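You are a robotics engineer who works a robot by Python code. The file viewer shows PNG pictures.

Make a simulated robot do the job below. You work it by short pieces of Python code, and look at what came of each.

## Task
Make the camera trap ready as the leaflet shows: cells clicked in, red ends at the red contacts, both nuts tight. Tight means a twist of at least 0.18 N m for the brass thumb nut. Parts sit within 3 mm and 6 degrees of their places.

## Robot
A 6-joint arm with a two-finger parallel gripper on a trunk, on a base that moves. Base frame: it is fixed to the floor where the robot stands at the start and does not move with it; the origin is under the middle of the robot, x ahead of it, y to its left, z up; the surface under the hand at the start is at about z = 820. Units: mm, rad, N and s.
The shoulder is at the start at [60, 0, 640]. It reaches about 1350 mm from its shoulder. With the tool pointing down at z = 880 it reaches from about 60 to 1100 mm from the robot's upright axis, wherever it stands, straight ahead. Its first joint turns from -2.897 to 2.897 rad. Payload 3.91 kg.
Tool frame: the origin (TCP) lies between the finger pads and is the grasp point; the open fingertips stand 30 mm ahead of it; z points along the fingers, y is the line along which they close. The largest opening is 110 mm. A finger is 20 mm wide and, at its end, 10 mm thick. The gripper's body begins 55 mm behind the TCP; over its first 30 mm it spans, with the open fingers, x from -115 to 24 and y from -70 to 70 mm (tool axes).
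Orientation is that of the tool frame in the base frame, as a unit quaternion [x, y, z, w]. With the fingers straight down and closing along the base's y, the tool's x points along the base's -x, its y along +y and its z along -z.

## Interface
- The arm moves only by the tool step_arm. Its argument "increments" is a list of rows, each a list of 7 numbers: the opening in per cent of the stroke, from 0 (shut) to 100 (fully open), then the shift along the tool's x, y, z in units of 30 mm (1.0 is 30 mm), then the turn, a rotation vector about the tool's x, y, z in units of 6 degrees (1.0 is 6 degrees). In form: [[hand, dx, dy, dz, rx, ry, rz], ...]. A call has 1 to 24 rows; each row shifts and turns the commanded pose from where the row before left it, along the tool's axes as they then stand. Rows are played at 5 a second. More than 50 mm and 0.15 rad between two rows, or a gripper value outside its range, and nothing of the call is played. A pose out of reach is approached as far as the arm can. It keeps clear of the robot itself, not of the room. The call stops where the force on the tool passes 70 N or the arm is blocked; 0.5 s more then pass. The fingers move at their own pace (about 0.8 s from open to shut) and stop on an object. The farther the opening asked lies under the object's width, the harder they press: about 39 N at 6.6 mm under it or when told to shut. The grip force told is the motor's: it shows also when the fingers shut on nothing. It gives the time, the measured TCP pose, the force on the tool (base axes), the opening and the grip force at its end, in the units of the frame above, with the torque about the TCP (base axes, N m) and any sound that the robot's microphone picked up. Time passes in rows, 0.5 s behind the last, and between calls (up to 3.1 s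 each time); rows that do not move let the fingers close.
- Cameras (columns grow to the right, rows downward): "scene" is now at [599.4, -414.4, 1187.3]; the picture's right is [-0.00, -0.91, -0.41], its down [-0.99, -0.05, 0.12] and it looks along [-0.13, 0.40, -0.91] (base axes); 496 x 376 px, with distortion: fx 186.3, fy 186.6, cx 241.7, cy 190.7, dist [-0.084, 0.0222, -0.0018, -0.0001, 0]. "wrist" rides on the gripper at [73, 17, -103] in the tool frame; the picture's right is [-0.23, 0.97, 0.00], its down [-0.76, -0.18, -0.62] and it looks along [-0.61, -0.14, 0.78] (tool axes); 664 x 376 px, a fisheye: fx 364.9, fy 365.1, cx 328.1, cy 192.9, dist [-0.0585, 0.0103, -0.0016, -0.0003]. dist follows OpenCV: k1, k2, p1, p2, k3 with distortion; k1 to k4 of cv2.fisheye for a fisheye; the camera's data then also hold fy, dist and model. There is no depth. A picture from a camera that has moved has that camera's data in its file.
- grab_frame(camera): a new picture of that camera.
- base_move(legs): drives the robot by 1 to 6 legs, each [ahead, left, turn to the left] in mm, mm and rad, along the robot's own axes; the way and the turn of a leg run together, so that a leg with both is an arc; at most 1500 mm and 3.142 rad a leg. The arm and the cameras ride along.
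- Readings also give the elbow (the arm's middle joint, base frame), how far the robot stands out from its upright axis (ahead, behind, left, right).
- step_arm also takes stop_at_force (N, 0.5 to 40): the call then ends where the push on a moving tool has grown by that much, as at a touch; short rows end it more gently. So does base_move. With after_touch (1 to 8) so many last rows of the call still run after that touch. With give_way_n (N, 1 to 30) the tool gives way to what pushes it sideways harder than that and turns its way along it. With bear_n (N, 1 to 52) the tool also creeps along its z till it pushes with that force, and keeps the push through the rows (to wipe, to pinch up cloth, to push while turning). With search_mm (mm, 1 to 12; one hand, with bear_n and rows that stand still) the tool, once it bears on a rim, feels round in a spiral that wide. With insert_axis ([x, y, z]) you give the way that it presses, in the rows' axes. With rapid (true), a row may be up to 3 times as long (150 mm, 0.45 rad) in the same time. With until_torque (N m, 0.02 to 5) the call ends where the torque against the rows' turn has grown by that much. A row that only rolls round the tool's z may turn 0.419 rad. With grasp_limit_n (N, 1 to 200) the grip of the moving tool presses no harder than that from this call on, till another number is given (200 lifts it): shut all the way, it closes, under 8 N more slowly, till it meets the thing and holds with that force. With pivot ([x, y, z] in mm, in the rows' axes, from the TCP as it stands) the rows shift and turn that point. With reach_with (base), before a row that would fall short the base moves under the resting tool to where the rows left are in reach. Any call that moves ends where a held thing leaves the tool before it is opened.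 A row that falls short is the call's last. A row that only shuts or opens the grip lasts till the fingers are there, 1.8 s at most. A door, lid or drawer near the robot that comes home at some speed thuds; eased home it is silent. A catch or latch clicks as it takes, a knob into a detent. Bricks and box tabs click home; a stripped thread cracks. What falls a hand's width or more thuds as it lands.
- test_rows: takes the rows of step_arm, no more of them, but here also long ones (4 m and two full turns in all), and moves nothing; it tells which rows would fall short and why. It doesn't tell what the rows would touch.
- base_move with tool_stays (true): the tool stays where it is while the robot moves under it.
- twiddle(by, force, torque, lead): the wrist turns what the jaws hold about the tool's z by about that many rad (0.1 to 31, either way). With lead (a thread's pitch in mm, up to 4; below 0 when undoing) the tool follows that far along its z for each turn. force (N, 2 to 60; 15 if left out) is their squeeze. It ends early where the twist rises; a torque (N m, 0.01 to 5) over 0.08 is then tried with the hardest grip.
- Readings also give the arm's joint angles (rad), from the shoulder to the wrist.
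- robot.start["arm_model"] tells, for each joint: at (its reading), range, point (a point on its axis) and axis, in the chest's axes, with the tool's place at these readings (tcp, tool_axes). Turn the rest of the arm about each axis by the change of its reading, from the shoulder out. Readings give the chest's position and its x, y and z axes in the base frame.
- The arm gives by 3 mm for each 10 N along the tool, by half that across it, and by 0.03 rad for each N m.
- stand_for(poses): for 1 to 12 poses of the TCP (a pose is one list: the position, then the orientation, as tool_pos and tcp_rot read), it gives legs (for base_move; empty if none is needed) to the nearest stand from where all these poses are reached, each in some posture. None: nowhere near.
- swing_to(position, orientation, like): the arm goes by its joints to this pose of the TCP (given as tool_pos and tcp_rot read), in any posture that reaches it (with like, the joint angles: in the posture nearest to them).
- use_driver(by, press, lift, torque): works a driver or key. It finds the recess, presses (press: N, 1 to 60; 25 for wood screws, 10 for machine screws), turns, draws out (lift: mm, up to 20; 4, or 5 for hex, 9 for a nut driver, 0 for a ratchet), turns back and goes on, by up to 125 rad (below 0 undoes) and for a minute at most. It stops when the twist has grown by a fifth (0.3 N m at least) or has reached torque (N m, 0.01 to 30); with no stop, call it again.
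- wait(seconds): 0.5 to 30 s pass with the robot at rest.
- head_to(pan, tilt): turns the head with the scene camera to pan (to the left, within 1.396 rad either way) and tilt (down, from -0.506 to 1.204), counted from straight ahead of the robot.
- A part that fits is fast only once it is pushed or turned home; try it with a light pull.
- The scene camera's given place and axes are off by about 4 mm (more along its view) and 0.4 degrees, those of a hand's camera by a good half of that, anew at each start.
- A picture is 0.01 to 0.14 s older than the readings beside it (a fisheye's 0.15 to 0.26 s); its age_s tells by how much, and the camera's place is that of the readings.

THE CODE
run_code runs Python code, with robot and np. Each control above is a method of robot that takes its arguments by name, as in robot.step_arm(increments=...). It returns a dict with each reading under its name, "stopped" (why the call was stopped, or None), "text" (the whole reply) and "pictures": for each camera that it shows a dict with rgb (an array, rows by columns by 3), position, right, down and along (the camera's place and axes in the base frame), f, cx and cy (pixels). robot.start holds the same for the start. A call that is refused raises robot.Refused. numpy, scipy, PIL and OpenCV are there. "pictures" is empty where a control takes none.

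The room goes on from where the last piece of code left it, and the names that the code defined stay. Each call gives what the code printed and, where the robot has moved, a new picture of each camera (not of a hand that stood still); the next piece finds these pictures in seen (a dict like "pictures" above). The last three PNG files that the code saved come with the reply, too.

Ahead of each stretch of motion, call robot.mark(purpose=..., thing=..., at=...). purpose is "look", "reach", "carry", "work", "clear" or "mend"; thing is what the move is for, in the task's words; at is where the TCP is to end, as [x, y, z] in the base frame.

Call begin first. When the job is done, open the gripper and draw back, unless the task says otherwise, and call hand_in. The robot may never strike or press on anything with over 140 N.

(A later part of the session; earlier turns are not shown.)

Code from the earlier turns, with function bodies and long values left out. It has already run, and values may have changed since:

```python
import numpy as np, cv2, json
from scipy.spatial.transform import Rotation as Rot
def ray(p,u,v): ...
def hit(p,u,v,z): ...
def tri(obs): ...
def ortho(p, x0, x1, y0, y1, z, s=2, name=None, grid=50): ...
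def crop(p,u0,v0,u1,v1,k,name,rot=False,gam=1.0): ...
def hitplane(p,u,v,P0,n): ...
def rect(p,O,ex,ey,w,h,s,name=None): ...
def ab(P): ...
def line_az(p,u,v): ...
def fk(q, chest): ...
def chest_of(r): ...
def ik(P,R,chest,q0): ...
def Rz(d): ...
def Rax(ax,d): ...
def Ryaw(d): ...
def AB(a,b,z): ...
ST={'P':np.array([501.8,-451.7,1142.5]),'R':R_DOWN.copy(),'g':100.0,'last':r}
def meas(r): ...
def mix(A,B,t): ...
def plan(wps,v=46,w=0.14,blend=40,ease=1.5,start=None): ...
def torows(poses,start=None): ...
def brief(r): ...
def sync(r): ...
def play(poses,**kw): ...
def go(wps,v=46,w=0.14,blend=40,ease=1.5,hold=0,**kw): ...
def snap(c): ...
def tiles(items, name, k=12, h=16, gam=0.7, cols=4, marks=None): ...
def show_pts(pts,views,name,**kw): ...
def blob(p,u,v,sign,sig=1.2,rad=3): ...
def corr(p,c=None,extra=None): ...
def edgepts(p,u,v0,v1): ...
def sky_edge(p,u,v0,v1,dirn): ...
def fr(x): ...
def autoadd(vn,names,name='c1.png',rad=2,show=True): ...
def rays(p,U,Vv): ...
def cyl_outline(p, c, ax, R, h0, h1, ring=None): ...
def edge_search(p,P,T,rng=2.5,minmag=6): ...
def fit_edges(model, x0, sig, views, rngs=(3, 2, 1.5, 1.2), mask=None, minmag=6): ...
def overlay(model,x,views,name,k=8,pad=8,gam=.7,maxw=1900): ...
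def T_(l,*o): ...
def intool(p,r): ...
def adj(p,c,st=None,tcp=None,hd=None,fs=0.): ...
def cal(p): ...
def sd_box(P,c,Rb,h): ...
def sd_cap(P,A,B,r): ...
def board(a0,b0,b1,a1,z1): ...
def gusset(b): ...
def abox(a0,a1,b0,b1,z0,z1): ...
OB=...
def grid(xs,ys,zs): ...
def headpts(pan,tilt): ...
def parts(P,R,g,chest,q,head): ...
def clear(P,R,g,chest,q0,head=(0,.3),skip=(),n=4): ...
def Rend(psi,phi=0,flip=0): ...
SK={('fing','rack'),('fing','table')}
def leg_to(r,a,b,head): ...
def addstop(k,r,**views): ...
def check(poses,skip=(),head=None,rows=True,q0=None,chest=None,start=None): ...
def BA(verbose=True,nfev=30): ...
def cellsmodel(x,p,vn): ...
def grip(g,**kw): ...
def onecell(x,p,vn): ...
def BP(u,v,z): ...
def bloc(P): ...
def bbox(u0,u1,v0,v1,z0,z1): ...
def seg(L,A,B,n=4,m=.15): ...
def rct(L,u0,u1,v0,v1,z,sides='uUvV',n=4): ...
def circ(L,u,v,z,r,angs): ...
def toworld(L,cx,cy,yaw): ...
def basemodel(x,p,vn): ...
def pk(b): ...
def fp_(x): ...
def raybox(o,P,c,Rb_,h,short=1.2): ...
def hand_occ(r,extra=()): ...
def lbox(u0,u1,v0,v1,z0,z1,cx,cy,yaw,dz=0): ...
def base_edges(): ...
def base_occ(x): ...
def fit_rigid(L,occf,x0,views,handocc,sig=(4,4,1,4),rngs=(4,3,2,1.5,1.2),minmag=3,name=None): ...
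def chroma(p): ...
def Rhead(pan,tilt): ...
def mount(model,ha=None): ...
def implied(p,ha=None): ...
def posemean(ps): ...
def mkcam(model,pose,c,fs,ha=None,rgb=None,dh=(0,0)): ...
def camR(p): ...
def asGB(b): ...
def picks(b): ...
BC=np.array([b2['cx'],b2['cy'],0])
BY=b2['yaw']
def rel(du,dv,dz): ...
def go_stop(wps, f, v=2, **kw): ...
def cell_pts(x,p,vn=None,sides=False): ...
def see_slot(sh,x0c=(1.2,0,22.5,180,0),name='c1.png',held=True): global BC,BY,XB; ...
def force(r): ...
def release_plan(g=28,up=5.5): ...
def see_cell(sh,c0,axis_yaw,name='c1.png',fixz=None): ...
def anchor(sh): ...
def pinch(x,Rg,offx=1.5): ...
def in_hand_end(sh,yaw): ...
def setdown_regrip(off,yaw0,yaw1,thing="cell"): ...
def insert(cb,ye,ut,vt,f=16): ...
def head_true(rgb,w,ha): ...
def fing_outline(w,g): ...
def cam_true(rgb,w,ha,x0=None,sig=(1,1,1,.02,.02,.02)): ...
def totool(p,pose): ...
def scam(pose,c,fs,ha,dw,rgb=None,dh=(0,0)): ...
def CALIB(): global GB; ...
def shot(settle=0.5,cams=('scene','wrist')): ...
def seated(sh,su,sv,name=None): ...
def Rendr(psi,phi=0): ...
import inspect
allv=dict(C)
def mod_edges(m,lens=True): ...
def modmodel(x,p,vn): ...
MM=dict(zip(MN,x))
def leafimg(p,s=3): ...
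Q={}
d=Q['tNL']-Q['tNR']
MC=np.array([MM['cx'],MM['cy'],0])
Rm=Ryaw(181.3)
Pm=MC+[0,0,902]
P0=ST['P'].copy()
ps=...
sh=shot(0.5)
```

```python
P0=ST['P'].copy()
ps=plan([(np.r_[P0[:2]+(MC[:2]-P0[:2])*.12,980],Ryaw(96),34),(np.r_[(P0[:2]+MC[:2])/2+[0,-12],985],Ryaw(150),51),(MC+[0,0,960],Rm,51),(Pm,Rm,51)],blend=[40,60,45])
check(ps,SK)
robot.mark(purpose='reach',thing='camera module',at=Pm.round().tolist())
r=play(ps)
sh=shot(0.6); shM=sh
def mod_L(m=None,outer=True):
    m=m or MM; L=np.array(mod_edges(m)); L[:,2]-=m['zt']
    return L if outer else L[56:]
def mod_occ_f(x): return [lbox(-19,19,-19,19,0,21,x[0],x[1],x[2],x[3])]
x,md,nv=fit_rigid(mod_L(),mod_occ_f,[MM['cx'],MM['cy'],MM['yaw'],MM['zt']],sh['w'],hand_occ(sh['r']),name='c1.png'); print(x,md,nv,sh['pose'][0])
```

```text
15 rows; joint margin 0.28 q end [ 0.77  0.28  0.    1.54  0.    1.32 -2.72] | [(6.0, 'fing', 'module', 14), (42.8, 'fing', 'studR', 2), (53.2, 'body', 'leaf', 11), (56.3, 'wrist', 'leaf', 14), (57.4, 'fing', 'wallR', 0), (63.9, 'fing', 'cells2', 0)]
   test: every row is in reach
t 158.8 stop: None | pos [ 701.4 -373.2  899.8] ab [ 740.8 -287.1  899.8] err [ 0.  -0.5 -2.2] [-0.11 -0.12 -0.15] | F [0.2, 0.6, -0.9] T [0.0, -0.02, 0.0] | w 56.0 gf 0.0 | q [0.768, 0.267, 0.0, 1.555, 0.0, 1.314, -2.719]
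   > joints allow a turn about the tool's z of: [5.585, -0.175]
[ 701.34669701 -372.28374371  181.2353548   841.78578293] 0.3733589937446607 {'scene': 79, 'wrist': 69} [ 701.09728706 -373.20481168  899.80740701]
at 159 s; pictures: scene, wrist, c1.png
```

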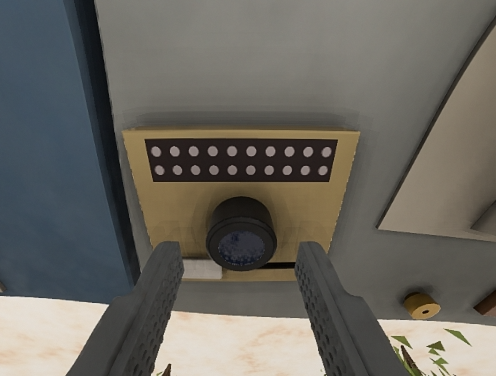

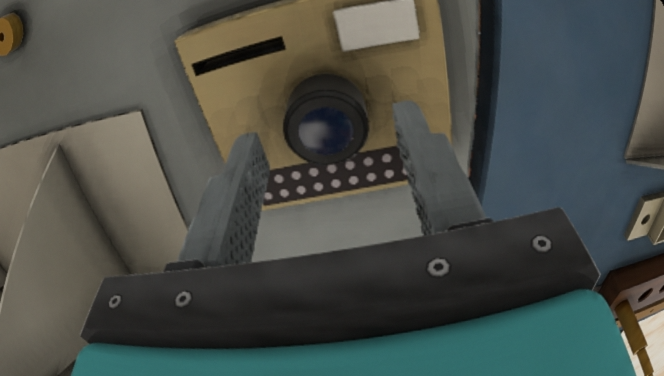

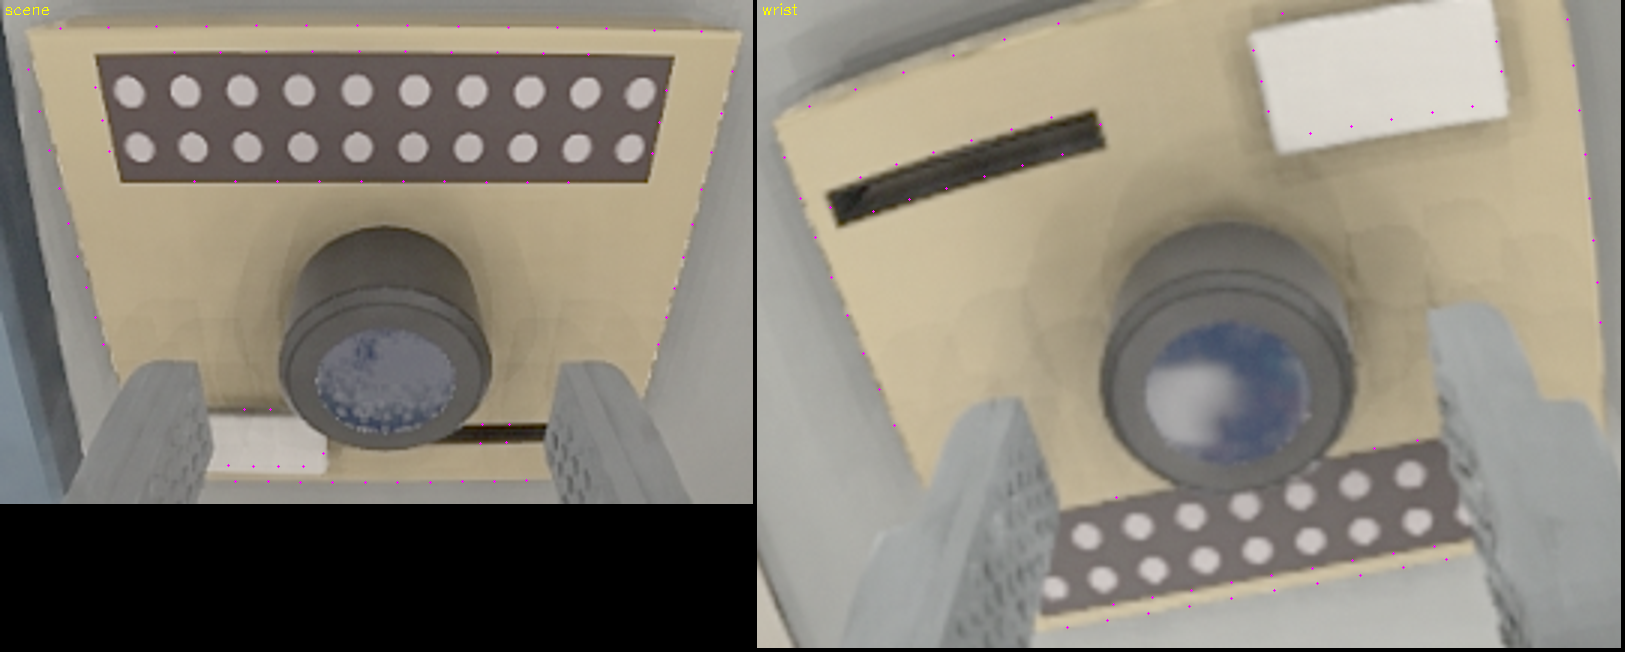

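```python
MN=['cx','cy','yaw','hu','hv','zt','lu','lv','lr','zl','su0','su1','sv0','sv1','bu0','bu1','bv0','bv1','eu0','eu1','ev','bz','ez']
def mod_edges(m):
    L=[]; z=m['zt']
    for a,b in (((-1,-1),(1,-1)),((1,-1),(1,1)),((1,1),(-1,1)),((-1,1),(-1,-1))): seg(L,[a[0]*m['hu'],a[1]*m['hv'],z],[b[0]*m['hu'],b[1]*m['hv'],z],14,.06)
    for (u0,u1,v0,v1,dz,n1,n2) in ((m['su0'],m['su1'],m['sv0'],m['sv1'],0,8,2),(m['bu0'],m['bu1'],m['bv0'],m['bv1'],m['bz'],5,3),(m['eu0'],m['eu1'],-m['ev'],m['ev'],m['ez'],12,4)):
        for u in (u0,u1): seg(L,[u,v0,z+dz],[u,v1,z+dz],n1)
        for v in (v0,v1): seg(L,[u0,v,z+dz],[u1,v,z+dz],n2,.35 if n2==2 else .2)
    return L
def vismask(p,P,occ):
    m=np.ones(len(P),bool)
    for c,Rb_,h in occ: m&=~raybox(np.asarray(p['position']),P,c,Rb_,h)
    return m
m0=dict(MM); m0.update(bz=3.5,ez=.2,zt=841,bu0=-49.5,bu1=-29.5)
x0=np.array([m0[k] for k in MN]); occ=hand_occ(shM['r'])+mod_occ_f([MM['cx'],MM['cy'],MM['yaw'],841.3])
VIS={}
for vn,p in shM['w'].items():
    P,T=modmodel(x0,p,vn); v=vismask(p,P,occ); v[-22:]=True; VIS[vn]=v
def mm2(x,p,vn):
    P,T=modmodel(x,p,vn); return (P[VIS[vn]],T[VIS[vn]]) if vn in VIS else (P,T)
x,sd,md=fit_edges(mm2,x0,[3]*len(MN),shM['w'],rngs=(3,2,1.5,1.2),minmag=4)
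print({k:(round(float(v),1),round(float(s_),2)) for k,v,s_ in zip(MN,x,sd)},md); M2=dict(zip(MN,x))
overlay(mm2,x,shM['w'],'c1.png',k=4)
```

```text
{'cx': (701.2, 0.05), 'cy': (-372.3, 0.06), 'yaw': (181.1, 0.06), 'hu': (55.5, 0.06), 'hv': (61.7, 0.07), 'zt': (841.7, 0.09), 'lu': (-0.1, 0.08), 'lv': (-0.4, 0.1), 'lr': (18.6, 0.07), 'zl': (863.4, 0.12), 'su0': (-41.2, 0.09), 'su1': (-34.4, 0.09), 'sv0': (-57.5, 0.15), 'sv1': (-10.9, 0.12), 'bu0': (-50.2, 0.14), 'bu1': (-30.6, 0.28), 'bv0': (14.2, 0.12), 'bv1': (49.9, 0.13), 'eu0': (27.8, 0.08), 'eu1': (51.6, 0.07), 'ev': (50.1, 0.13), 'bz': (2.2, 0.2), 'ez': (1.0, 0.13)} 0.1527019404581035
at 159 s; pictures: c1.png
```

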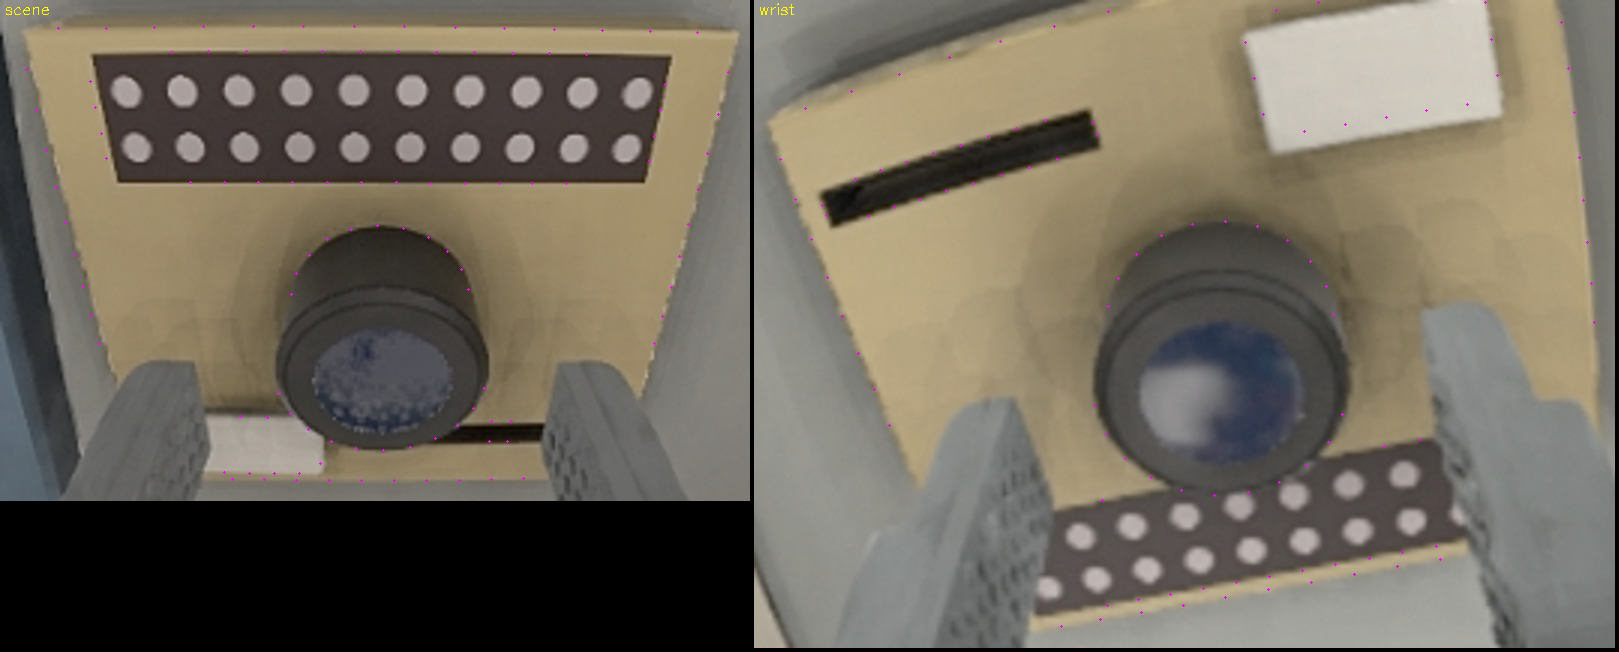

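```python
MM=M2
lensc=Rz(MM['yaw'])@[MM['lu'],MM['lv'],0]+[MM['cx'],MM['cy'],0]
tgt=np.r_[(lensc[:2]+[MM['cx'],MM['cy']])/2,MM['zt']+32.3]
d=tgt-shM['pose'][0]; print(d)
robot.mark(purpose='reach',thing='camera module',at=tgt.round().tolist())
r=go([(ST['P']+d,None,44)],v=14,ease=1)
r=grip(10,grasp_limit_n=40)
sh=shot(0.3); shM2=sh
def mod_tool(x,p,vn):
    # module in the tool frame: x,y,z of top centre, yaw, tilts
    R_=Rot.from_rotvec(np.radians(x[3:6])).as_matrix()@RMT; L=LMT[vn]
    return L[:,:3]@R_.T+x[:3],L[:,3:]@R_.T
RMT=Ryaw(0).T.copy()
def see_mod(sh,x0,name=None):
    global LMT
    L=mod_L(); LMT={}; R_=Rot.from_rotvec(np.radians(x0[3:6])).as_matrix()@RMT
    P,R=sh['pose']; Pw=(L[:,:3]@R_.T+x0[:3])@R.T+P; c=P+R@np.array(x0[:3]); 
    occ=hand_occ(sh['r'])+[(c+[0,0,11],np.eye(3),[19,19,11])]
    for vn,p in sh['w'].items(): LMT[vn]=L[vismask(p,Pw,occ)]
    x,sd,md=fit_edges(mod_tool,x0,[3,3,3,2,2,2],sh['t'],rngs=(3,2,1.5,1.2),minmag=4)
    if name: overlay(mod_tool,x,sh['t'],name,k=4)
    print('module in tool',x.round(2).tolist(),sd.round(2).tolist(),round(md,2)); return x
xm=see_mod(sh,np.array([0,0,32.3,0,0,0.]),'c1.png')
```

```text
[  0.12862686   1.0647769  -25.82167051]
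t 160.8 stop: None | pos [ 702.5 -372.4  874.3] ab [ 741.8 -286.2  874.3] err [ 1.  -0.7 -1.9] [-0.    0.11 -0.04] | F [-0.5, 0.0, 0.9] T [-0.01, 0.02, 0.01] | w 48.9 gf 0.1 | q [0.768, 0.278, 0.0, 1.587, 0.002, 1.274, -2.719]
   > joints allow a turn about the tool's z of: [5.585, -0.175]
t 161.4 stop: None | pos [ 702.3 -372.8  874.6] ab [ 741.7 -286.6  874.6] err [ 0.8 -1.1 -1.6] [ 0.    0.   -0.27] | F [-0.3, 0.5, 0.3] T [0.0, 0.12, -0.06] | w 37.0 gf 39.4 | q [0.768, 0.276, 0.0, 1.59, 0.0, 1.271, -2.717]
   > mean force: [-0.06, 0.43, 0.36]
   > joints allow a turn about the tool's z of: [5.585, -0.175]
Traceback (most recent call last):
  File "code105", line 8, in <module>
    sh=shot(0.3); shM2=sh
  File "code78", line 61, in shot
    r=robot.wait(seconds=settle) if settle else ST['last']; ST['last']=r; ha=tuple(r['head pan, tilt'])
      ~~~~~~~~~~^^^^^^^^^^^^^^^^
Refused: 0.3 is not a number from 0.5 to 30
at 161 s; pictures: scene, wrist
```

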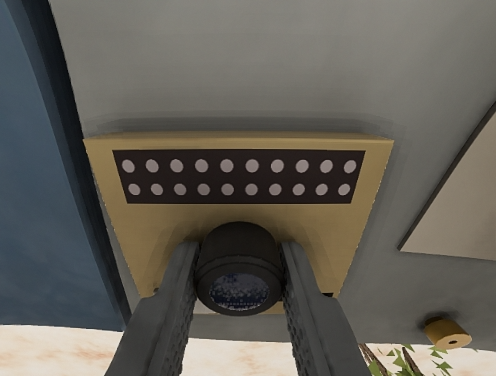

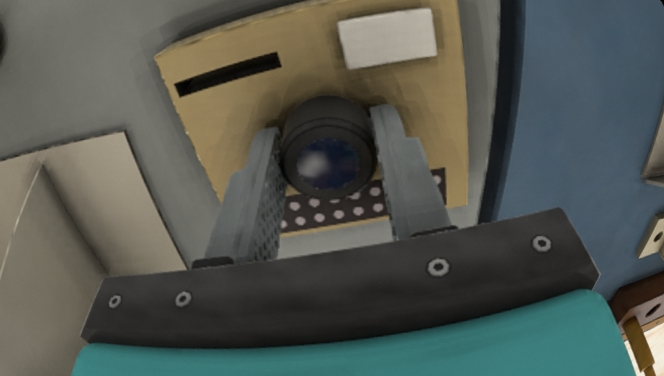

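```python
sh=shot(0); shM2=sh
RMT=Ryaw(0).T.copy()
def mod_tool(x,p,vn):
    R_=Rot.from_rotvec(np.radians(x[3:6])).as_matrix()@RMT; L=LMT[vn]
    return L[:,:3]@R_.T+x[:3],L[:,3:]@R_.T
def see_mod(sh,x0,name=None):
    global LMT
    L=mod_L(); LMT={}; R_=Rot.from_rotvec(np.radians(x0[3:6])).as_matrix()@RMT
    P,R=sh['pose']; Pw=(L[:,:3]@R_.T+x0[:3])@R.T+P; c=P+R@np.array(x0[:3]); 
    occ=hand_occ(sh['r'])+[(c+[0,0,11],np.eye(3),[19,19,11])]
    for vn,p in sh['w'].items(): LMT[vn]=L[vismask(p,Pw,occ)]
    x,sd,md=fit_edges(mod_tool,x0,[3,3,3,2,2,2],sh['t'],rngs=(3,2,1.5,1.2),minmag=4)
    if name: overlay(mod_tool,x,sh['t'],name,k=4)
    print('module in tool',x.round(2).tolist(),sd.round(2).tolist(),round(md,2)); return x
xm=see_mod(sh,np.array([0,0,32.6,0,0,0.]),'c1.png')
def held_clear(ps,pts,skip=()):
    worst={}
    for i,(P,R,g) in enumerate(ps):
        W_=pts@R.T+P
        for o,f in OB.items():
            if o in skip: continue
            d=float(f(W_).min())
            if d<worst.get(o,(999,))[0]: worst[o]=(round(d,1),i)
    print('held:',sorted([(v[0],k,v[1]) for k,v in worst.items()])[:6])
modpts=grid(np.linspace(-56,56,9),np.linspace(-62,62,9),[33,54])
OB_module=OB.pop('module')
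P0=ST['P'].copy(); Pb=np.r_[BC[:2],872.3+21.7+32.6+9]; Rb=Ryaw(BY)
mid=(P0+Pb)/2
ps=plan([(P0+[-5,-3,95],Ryaw(176)),(np.r_[P0[:2]*.7+Pb[:2]*.3+[-3,-25],995],Ryaw(135)),(np.r_[P0[:2]*.3+Pb[:2]*.7+[-3,-25],1000],Ryaw(55)),(np.r_[Pb[:2],998],Rb),(Pb,Rb)],blend=[45,50,50,25],v=42,w=.135)
check(ps[:24],SK); check(ps,SK,rows=False); held_clear(ps[1:],modpts,('table',))
print([ (ab(p[0]).round().tolist(),round(np.degrees(np.arctan2(-p[1][1,0],-p[1][0,0])))) for p in ps])
```

```text
module in tool [-0.48, 0.14, 32.9, 0.26, -0.08, -0.17] [0.02, 0.06, 0.06, 0.11, 0.09, 0.04] 0.19
24 rows; joint margin 0.29 q end [ 0.46 -0.06  0.    1.77 -0.    1.43  0.54] | [(52.5, 'head', 'leaf', 10), (53.7, 'body', 'leaf', 3), (53.9, 'wrist', 'leaf', 0), (68.3, 'flange', 'leaf', 1), (75.7, 'fing', 'studR', 23), (79.0, 'wcam', 'rail', 0)]
   test: every row is in reach
28 rows; joint margin 0.29 q end [ 0.41 -0.06  0.    1.89 -0.    1.32  0.88] | [(45.6, 'fing', 'cells', 27), (45.7, 'fing', 'cells2', 27), (52.5, 'head', 'leaf', 10), (53.7, 'body', 'leaf', 3), (53.9, 'wrist', 'leaf', 0), (58.8, 'fing', 'wallR', 27)]
held: [(10.6, 'wallL', 26), (10.6, 'wallR', 26), (19.9, 'studR', 22), (20.0, 'studL', 25), (21.6, 'cells', 26), (21.6, 'cells2', 26)]
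[([740.0, -286.0, 890.0], -179), ([738.0, -288.0, 928.0], 178), ([728.0, -290.0, 962.0], 172), ([713.0, -292.0, 976.0], 165), ([697.0, -294.0, 982.0], 157), ([682.0, -296.0, 986.0], 149), ([668.0, -296.0, 990.0], 142), ([654.0, -297.0, 992.0], 134), ([642.0, -296.0, 994.0], 126), ([629.0, -296.0, 995.0], 119), ([618.0, -295.0, 996.0], 111), ([606.0, -293.0, 997.0], 104), ([595.0, -292.0, 997.0], 96), ([584.0, -290.0, 998.0], 88), ([572.0, -289.0, 998.0], 81), ([561.0, -287.0, 999.0], 73), ([550.0, -285.0, 999.0], 65), ([538.0, -282.0, 999.0], 58), ([527.0, -279.0, 999.0], 50), ([516.0, -276.0, 999.0], 42), ([505.0, -272.0, 999.0], 35), ([494.0, -267.0, 999.0], 27), ([482.0, -262.0, 999.0], 20), ([471.0, -258.0, 999.0], 12), ([460.0, -253.0, 997.0], 4), ([448.0, -248.0, 986.0], -3), ([446.0, -248.0, 949.0], -5), ([446.0, -248.0, 936.0], -5)]
at 161 s; pictures: scene, wrist, c1.png
```

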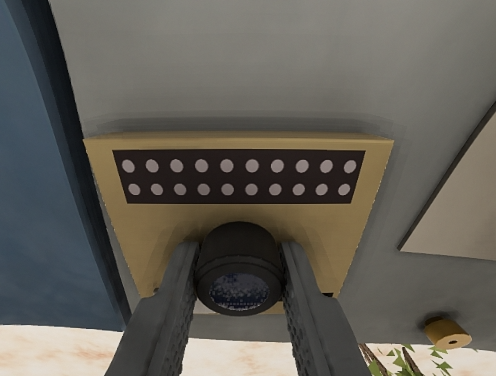

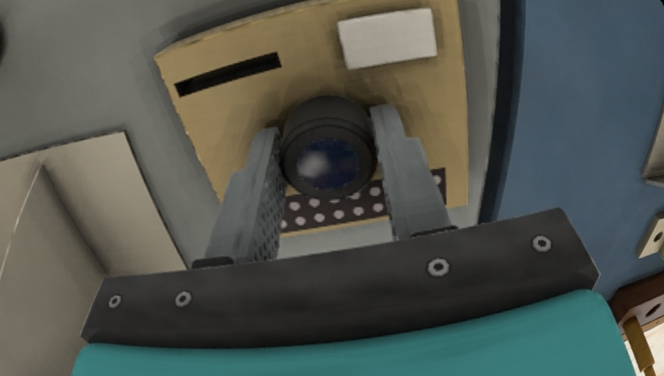

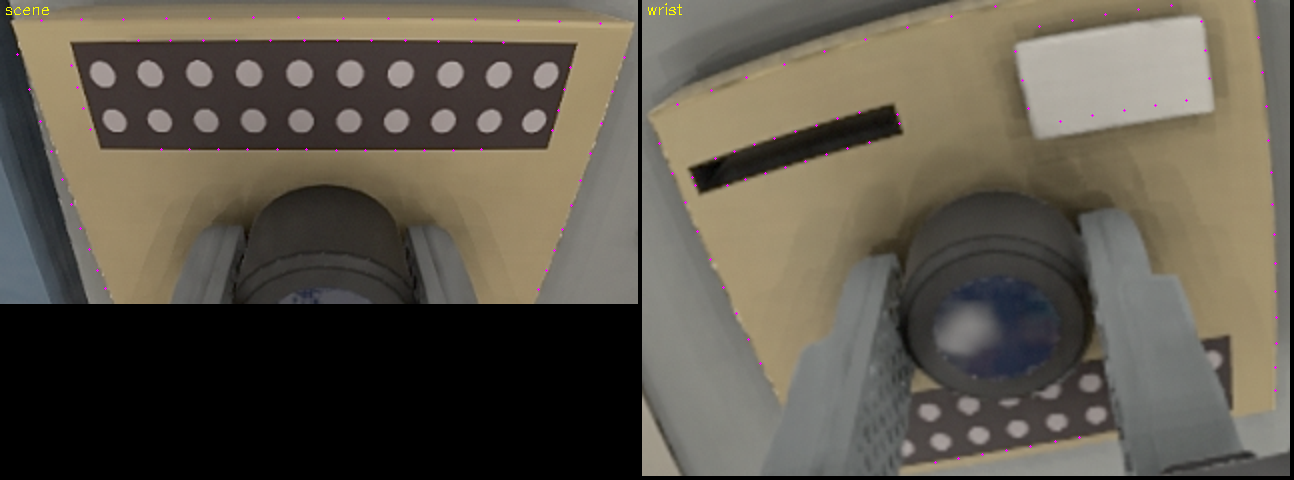

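```python
Ph=np.r_[Pb[:2],990]
ps=plan([(P0+[-5,-4,85],Ryaw(160)),(np.r_[P0[:2]*.7+Pb[:2]*.3+[-3,-25],990],Ryaw(125)),(np.r_[P0[:2]*.3+Pb[:2]*.7+[-3,-25],1000],Ryaw(55)),(Ph,Rb)],blend=[45,50,50],v=42,w=.1465,ease=1.5)
check(ps[:24],SK); held_clear(ps,modpts,('table',))
print([ (ab(p[0]).round().tolist(),round(np.degrees(np.arctan2(-p[1][1,0],-p[1][0,0])))) for p in ps])
if len(ps)<=24:
    robot.mark(purpose='carry',thing='camera module',at=Pb.round().tolist())
    r=play(ps)
    sh=shot(0.5); xm=see_mod(sh,xm); print(force(sh['r']))
```

```text
24 rows; joint margin 0.33 q end [ 0.41 -0.07  0.    1.8  -0.    1.42  0.88] | [(38.2, 'head', 'leaf', 5), (51.8, 'body', 'leaf', 2), (53.7, 'wrist', 'leaf', 0), (66.8, 'neck', 'leaf', 3), (68.9, 'flange', 'leaf', 1), (72.5, 'fing', 'studR', 20)]
   test: every row is in reach
held: [(14.3, 'studR', 20), (27.9, 'studL', 23), (46.1, 'leaf', 8), (57.7, 'card', 5), (65.0, 'wallL', 23), (65.0, 'wallR', 23)]
[([740.0, -286.0, 887.0], 179), ([738.0, -288.0, 918.0], 171), ([733.0, -290.0, 945.0], 163), ([720.0, -292.0, 962.0], 154), ([703.0, -294.0, 972.0], 146), ([683.0, -296.0, 979.0], 138), ([665.0, -297.0, 984.0], 130), ([649.0, -297.0, 988.0], 121), ([633.0, -296.0, 991.0], 113), ([618.0, -295.0, 993.0], 105), ([604.0, -293.0, 994.0], 96), ([590.0, -291.0, 995.0], 88), ([576.0, -290.0, 996.0], 80), ([563.0, -287.0, 997.0], 72), ([549.0, -285.0, 998.0], 63), ([536.0, -281.0, 998.0], 55), ([523.0, -278.0, 998.0], 47), ([510.0, -274.0, 997.0], 39), ([498.0, -269.0, 996.0], 30), ([486.0, -264.0, 994.0], 22), ([474.0, -259.0, 993.0], 14), ([461.0, -254.0, 992.0], 5), ([450.0, -249.0, 990.0], -2), ([446.0, -248.0, 990.0], -5)]
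t 167.0 stop: None | pos [ 413.4 -299.3  988.2] ab [ 446.1 -248.   988.2] err [-0.1 -0.4 -1.8] [-0.   -0.11  0.16] | F [-0.7, -0.1, -1.3] T [0.03, 0.02, 0.01] | w 37.0 gf 38.9 | q [0.417, -0.079, 0.0, 1.805, -0.002, 1.412, 0.874]
   > joints allow a turn about the tool's z of: [2.094, -3.84]
module in tool [-0.69, 0.13, 33.21, 0.15, 0.34, 0.05] [0.03, 0.06, 0.05, 0.09, 0.1, 0.04] 0.24
[ 0.28 -0.43 -2.79]
at 167 s; pictures: scene, wrist
```

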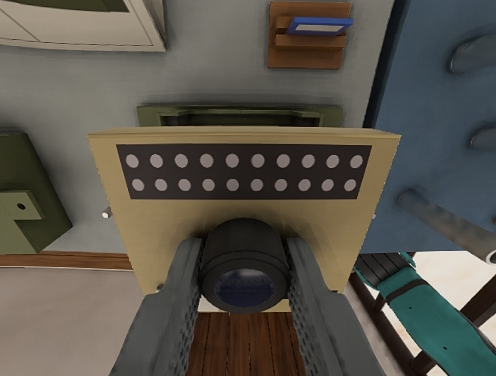

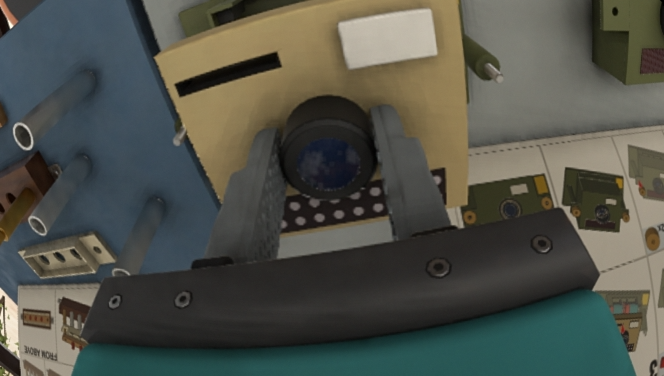

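```python
shM3=sh
def mod_in_base(sh,xm):
    P,R=sh['pose']; c=P+R@xm[:3]; Rm_=R@Rot.from_rotvec(np.radians(xm[3:6])).as_matrix()@RMT
    rv=np.degrees(Rot.from_matrix(Rz(BY).T@Rm_).as_rotvec())
    print('module in base',bloc(c).round(2),'rot',rv.round(2)); return bloc(c),rv
cb,rv=mod_in_base(sh,xm)
dz=872.3+5+21.7-cb[2]
Rn=Rz(BY)@Rot.from_rotvec(np.radians(-rv)).as_matrix()@Rz(BY).T@ST['R']
r=go([(rel(-cb[0],-cb[1],dz),Rn)],v=24,ease=1.2)
sh=shot(0.6); xm=see_mod(sh,xm); cb,rv=mod_in_base(sh,xm); shM4=sh
crop(sh['w']['scene'],60,60,440,200,4,'c1.png',gam=.7)
crop(sh['w']['wrist'],120,0,520,130,4,'c2.png',gam=.7)
```

```text
module in base [ 6.1000e-01 -1.3500e+00  9.5512e+02] rot [-0.15  0.28  0.12]
t 168.7 stop: None | pos [ 413.3 -299.6  932.1] ab [ 446.  -248.3  932.1] err [ 0.3 -2.1 -1.8] [ 0.2  -0.3   0.27] | F [0.1, 0.1, -3.1] T [-0.01, 0.02, 0.02] | w 37.0 gf 38.2 | q [0.415, -0.068, 0.0, 1.897, -0.002, 1.299, 0.876]
   > joints allow a turn about the tool's z of: [2.094, -3.84]
module in tool [-0.58, 0.19, 33.18, 0.27, 0.41, -0.08] [0.04, 0.05, 0.05, 0.09, 0.09, 0.04] 0.26
module in base [7.1000e-01 5.0000e-02 8.9887e+02] rot [ 0.12 -0.09  0.27]
at 169 s; pictures: scene, wrist, c1.png, c2.png
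```

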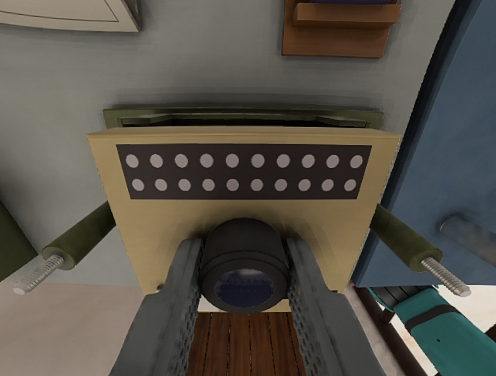

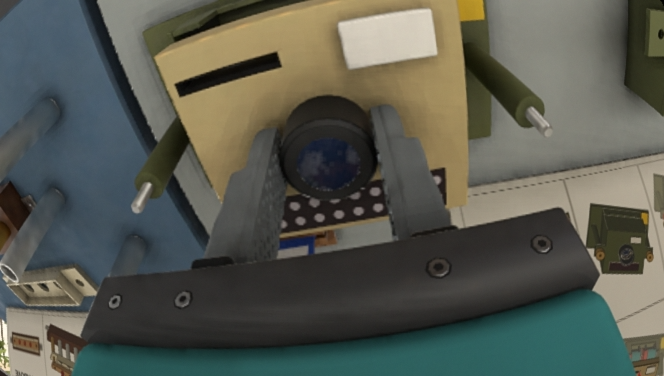

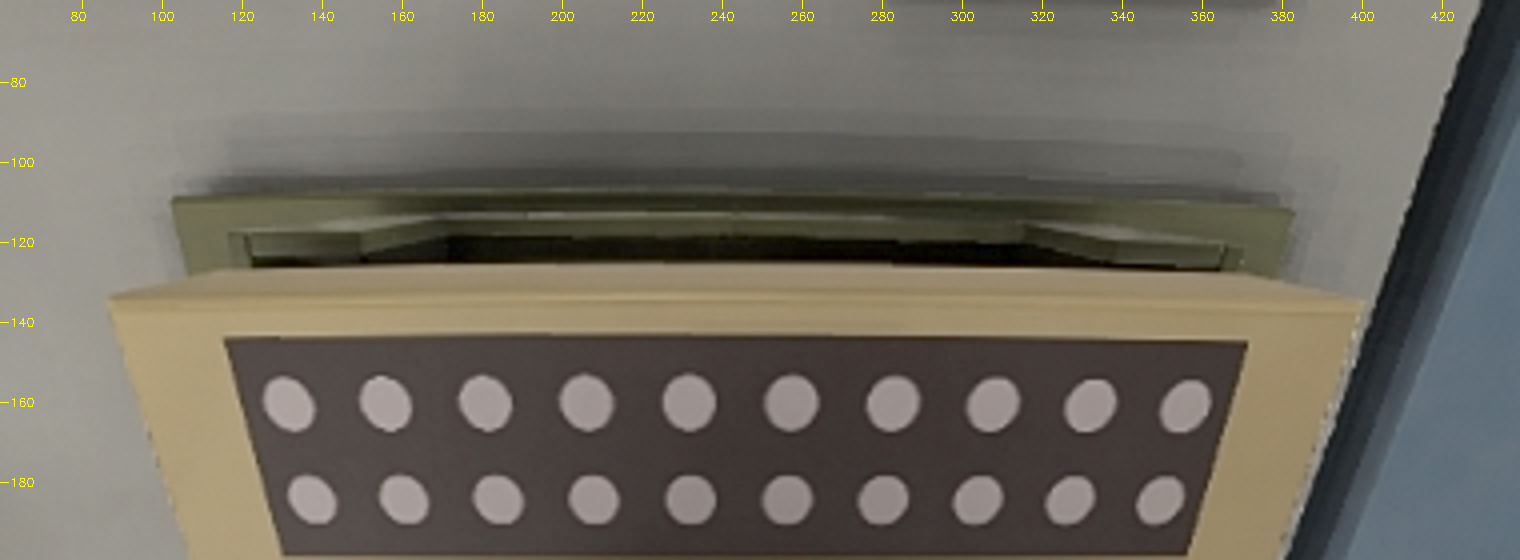

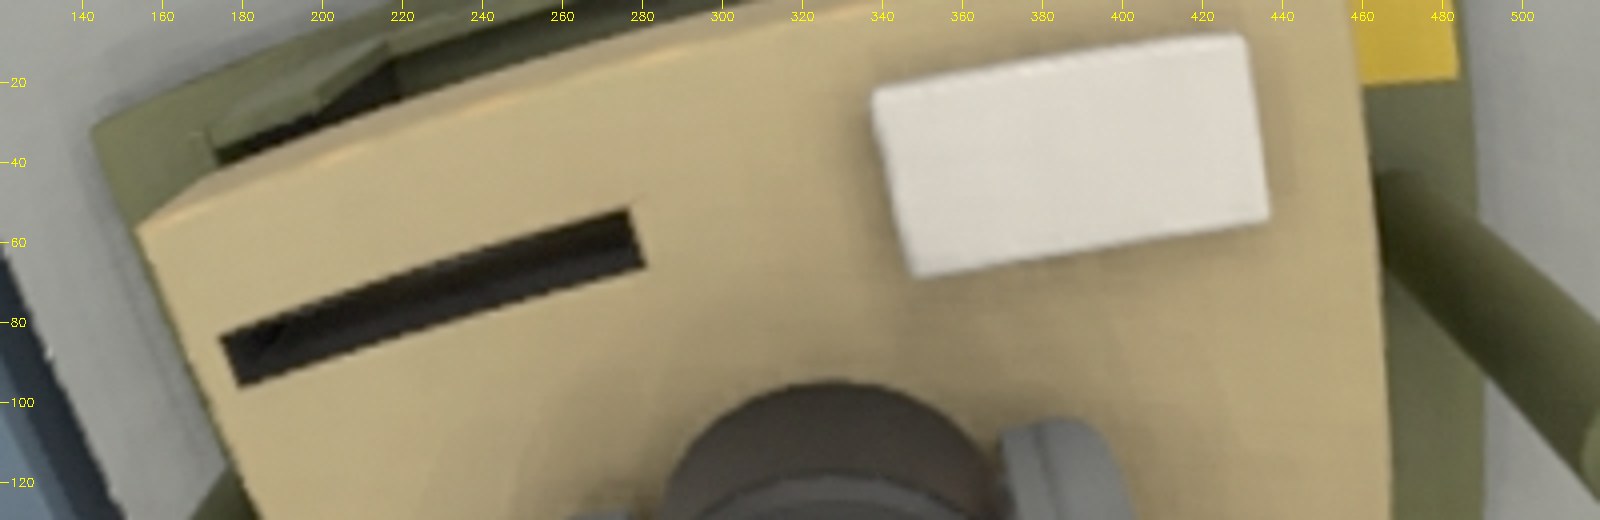

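```python
def stub_model(x,p,vn):
    cx,cy,yaw,dz,ui,uo=x; L=[]
    if vn=='scene':
        for t in (1,-1):
            seg(L,[ui,t*49,872.3],[ui,t*62,872.3],5); seg(L,[uo,t*49,872.3],[uo,t*64,872.3],5)
    else:
        seg(L,[-ui,-49,872.3],[-ui,-62,872.3],5); seg(L,[-uo,-49,872.3],[-uo,-64,872.3],5)
    P,T=toworld(L,cx,cy,yaw); P=P+[0,0,dz]
    # silhouettes of the posts
    Ps=[];Ts=[]
    for s_ in (1,-1):
        c=Rz(yaw)@[0,s_*88.8,0]+[cx,cy,0]; d=np.array(p['position'])-c; d[2]=0; D=np.linalg.norm(d); a0=np.arctan2(d[1],d[0])
        for rr,zs in ((RP,np.linspace(878,905,6)),(RS,np.linspace(915,924,4))):
            for k in (1,-1):
                a=a0+k*np.arccos(rr/D)
                for z in zs: Ps.append(c+[rr*np.cos(a),rr*np.sin(a),z+dz]); Ts.append([0,0,1.])
    return np.r_[P,Ps],np.r_[T,Ts]
RP,RS=7.0,2.9
def sm2(x,p,vn):
    global RP,RS
    RP,RS=x[6],x[7]; return stub_model(x[:6],p,vn)
x,sd,md=fit_edges(sm2,[BC[0],BC[1],BY,0,56.85,59.5,7,2.9],[2,2,1,.7,1,1,1,1],sh['w'],rngs=(3,2,1.5,1.2),minmag=3)
print(x.round(2),sd.round(2),md,BC,BY); overlay(sm2,x,sh['w'],'c1.png',k=3,gam=.6,maxw=1000)
xs=x
# module's bottom edges
P,R=sh['pose']; Rm_=R@Rot.from_rotvec(np.radians(xm[3:6])).as_matrix()@RMT; c=P+R@xm[:3]
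print('module rel',(Rz(-x[2])@(c-[x[0],x[1],x[3]])).round(2),np.degrees(Rot.from_matrix(Rz(x[2]).T@Rm_).as_rotvec()).round(2))
def mb(y,p,vn):
    L=[]; s_=1 if vn=='scene' else -1
    seg(L,[s_*y[0],-60,-y[1]],[s_*y[0],60 if s_>0 else 0,-y[1]],14,.05); seg(L,[s_*y[0],-60,0],[s_*y[0],60 if s_>0 else 0,0],14,.05); L=np.array(L)
    return L[:,:3]@Rm_.T+c,L[:,3:]@Rm_.T
y,sd,md=fit_edges(mb,[55.5,21.5],[1,3],sh['w'],rngs=(2,1.5,1.2),minmag=3); print(y,sd,md); overlay(mb,y,sh['w'],'c2.png',k=4,gam=.6,maxw=1000)
```

```text
[ 4.1372e+02 -2.9880e+02 -4.7600e+00 -1.4000e-01  5.6930e+01  5.9790e+01
  7.8000e+00  2.8300e+00] [0.03 0.04 0.02 0.71 0.09 0.07 0.04 0.04] 0.18486725814461666 [ 413.50585825 -298.91655957    0.        ] -4.85745938054823
module rel [ 5.1000e-01 -9.0000e-02  8.9902e+02] [ 0.12 -0.09  0.17]
[55.68737325 21.66149276] [0.05781535 0.54958897] 0.24300760201618954
at 169 s; pictures: c1.png, c2.png
```

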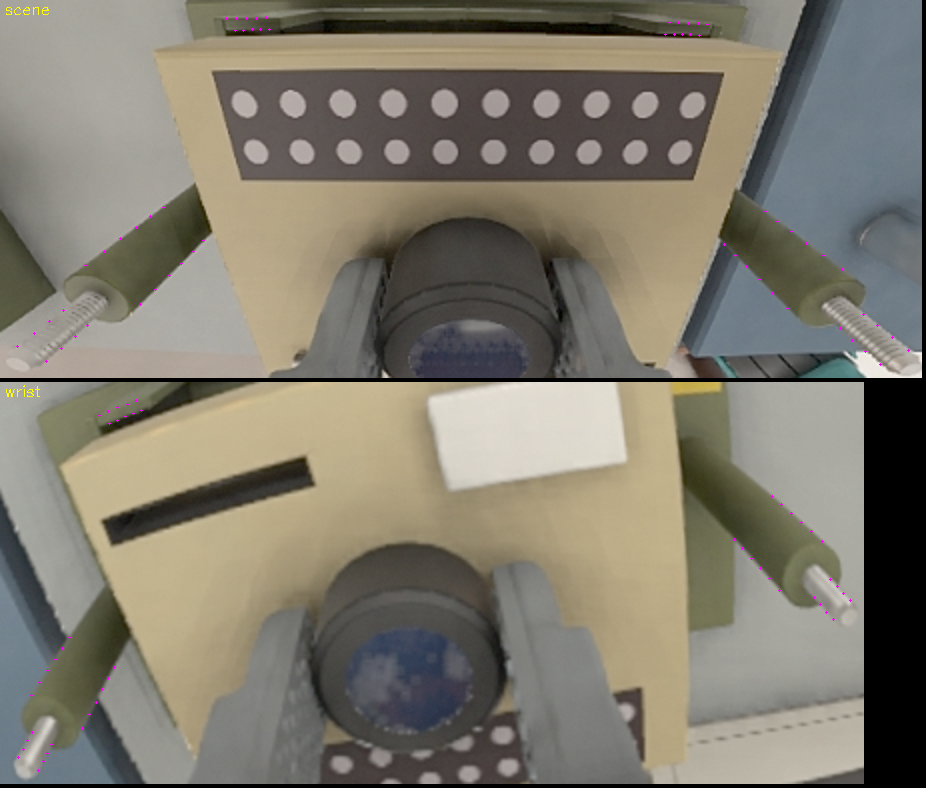

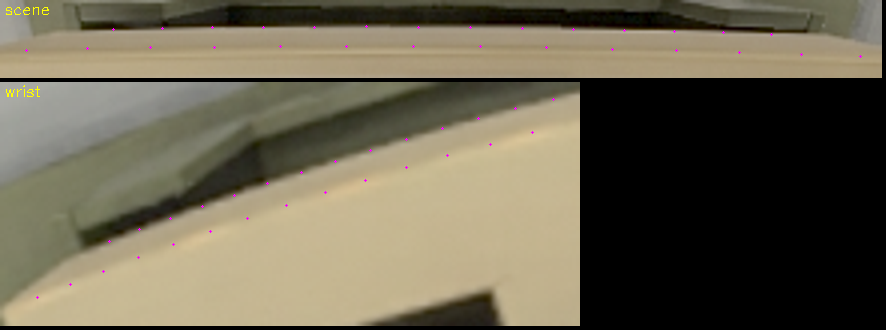

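```python
BC=np.r_[xs[:2],0]; BY=xs[2]
robot.mark(purpose='carry',thing='camera module',at=rel(-.5,.1,-15.3).round().tolist())
Rn=Rz(-.15)@ST['R']
r=go_stop([(rel(-.5,.1,-2),Rn),(rel(-.5,.1,-23),Rn)],7,v=2.5)
sh=shot(0.6); xm=see_mod(sh,xm); cb,rv=mod_in_base(sh,xm); shM5=sh; print(force(sh['r']),sh['r']['wrist_torque'])
crop(sh['w']['scene'],60,60,440,200,4,'c1.png',gam=.7)
```

```text
t 171.7 stop: stopped in row 9: the force on the tool changed by as much as was asked; the commanded pose now lies on the row's line, as far along as the tool got | pos [ 411.6 -299.5  918.8] ab [ 444.3 -248.4  918.8] err [-0.9 -2.1 -1.9] [-0.12  0.29 -0.15] | F [-1.1, -0.5, 1.5] T [-0.29, -0.14, -0.1] | w 37.0 gf 38.9 | q [0.414, -0.061, 0.0, 1.916, -0.002, 1.283, 0.887]
   > joints allow a turn about the tool's z of: [2.094, -3.84]
   > stopped in row 9: the force on the tool changed by as much as was asked; the commanded pose now lies on the row's line, as far along as the tool got
module in tool [-0.52, 0.27, 33.16, 0.36, 0.45, -0.1] [0.03, 0.06, 0.04, 0.08, 0.08, 0.04] 0.27
module in base [-1.1100e+00  3.1000e-01  8.8522e+02] rot [-0.34  0.44 -0.38]
[-0.11 -0.23 -2.37] [0.03, 0.0, -0.01]
at 172 s; pictures: scene, wrist, c1.png
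```

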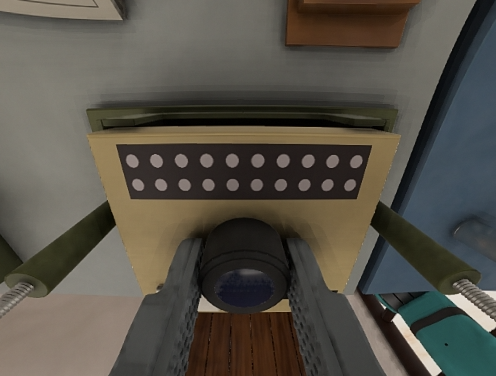

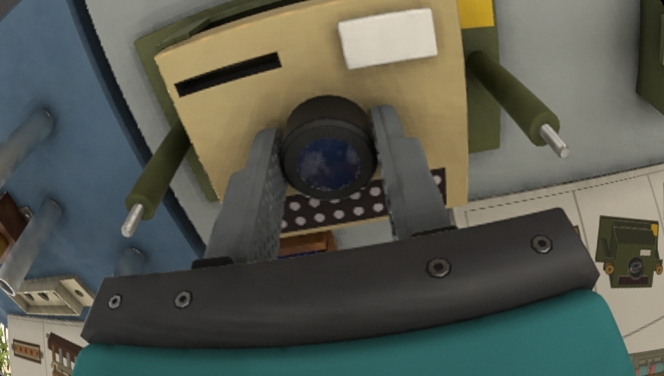

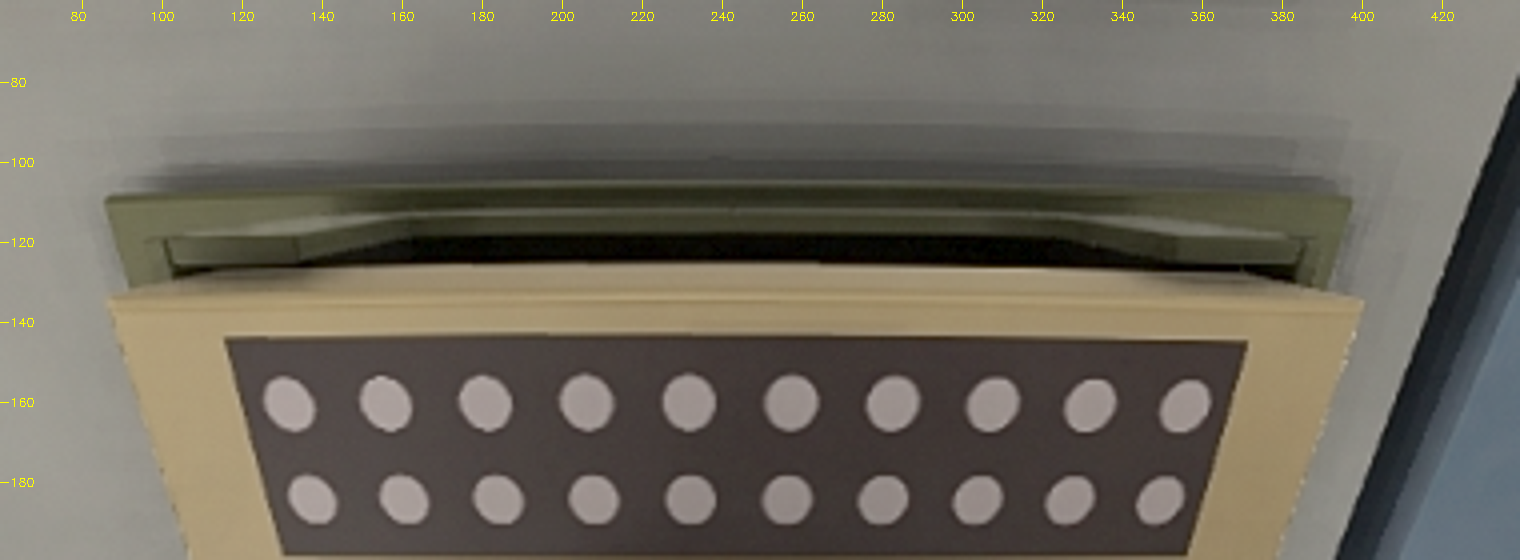

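```python
P0=rel(.3,0,-1.1)
r=play([(P0,ST['R'],10),(P0,ST['R'],10),(P0,ST['R'],10)]); print(force(r))
robot.mark(purpose='clear',thing='camera module',at=(P0+[0,0,45]).round().tolist())
grip(44)
r=go([(P0+[0,0,45],None)],v=30,ease=1)
sh=shot(0.6); shM6=sh
x,md,nv=fit_rigid(mod_L(),mod_occ_f,[BC[0],BC[1],BY,884.3],sh['w'],hand_occ(sh['r']),name='c1.png'); print(x,md,nv); XM=x
xs,sd,md=fit_edges(sm2,[BC[0],BC[1],BY,0,56.9,59.7,7.8,2.85],[2,2,1,.7,.3,.3,.2,.2],sh['w'],rngs=(3,2,1.5,1.2),minmag=3); print(xs.round(2),md)
```

```text
t 173.1 stop: None | pos [ 412.1 -299.4  918.9] ab [ 444.8 -248.2  918.9] err [-0.7 -2.  -0.7] [-0.01  0.17 -0.26] | F [-0.5, -0.2, 1.1] T [-0.18, 0.21, 0.02] | w 37.0 gf 38.7 | q [0.414, -0.061, 0.0, 1.916, -0.002, 1.281, 0.888]
   > mean force: [-0.16, -0.11, 0.0]
   > joints allow a turn about the tool's z of: [2.094, -3.84]
[-0.16 -0.11  0.  ]
t 173.7 stop: None | pos [ 411.9 -298.4  918.5] ab [ 444.5 -247.3  918.5] err [-0.9 -1.  -1.1] [ 0.22  0.16 -0.03] | F [-0.3, -0.6, 0.1] T [0.03, 0.0, -0.03] | w 48.4 gf 0.1 | q [0.414, -0.061, 0.0, 1.918, 0.003, 1.274, 0.883]
   > mean force: [-0.24, 0.09, 0.15]
   > joints allow a turn about the tool's z of: [2.094, -3.84]
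t 174.8 stop: None | pos [ 412.4 -299.1  960.7] ab [ 445.1 -247.9  960.7] err [-0.4 -1.7 -3.9] [ 0.33  0.04 -0.03] | F [-0.8, 1.3, -0.7] T [0.0, 0.01, 0.02] | w 48.4 gf 0.1 | q [0.415, -0.075, 0.0, 1.848, 0.003, 1.356, 0.885]
   > joints allow a turn about the tool's z of: [2.094, -3.84]
[ 413.31059216 -298.66984825   -5.16595093  884.5929234 ] 0.22607735540797624 {'scene': 90, 'wrist': 74}
[ 4.1326e+02 -2.9882e+02 -4.8200e+00  8.0000e-02  5.6170e+01  5.9700e+01
  7.8100e+00  2.9100e+00] 0.14138058196282818
at 175 s; pictures: scene, wrist, c1.png
```

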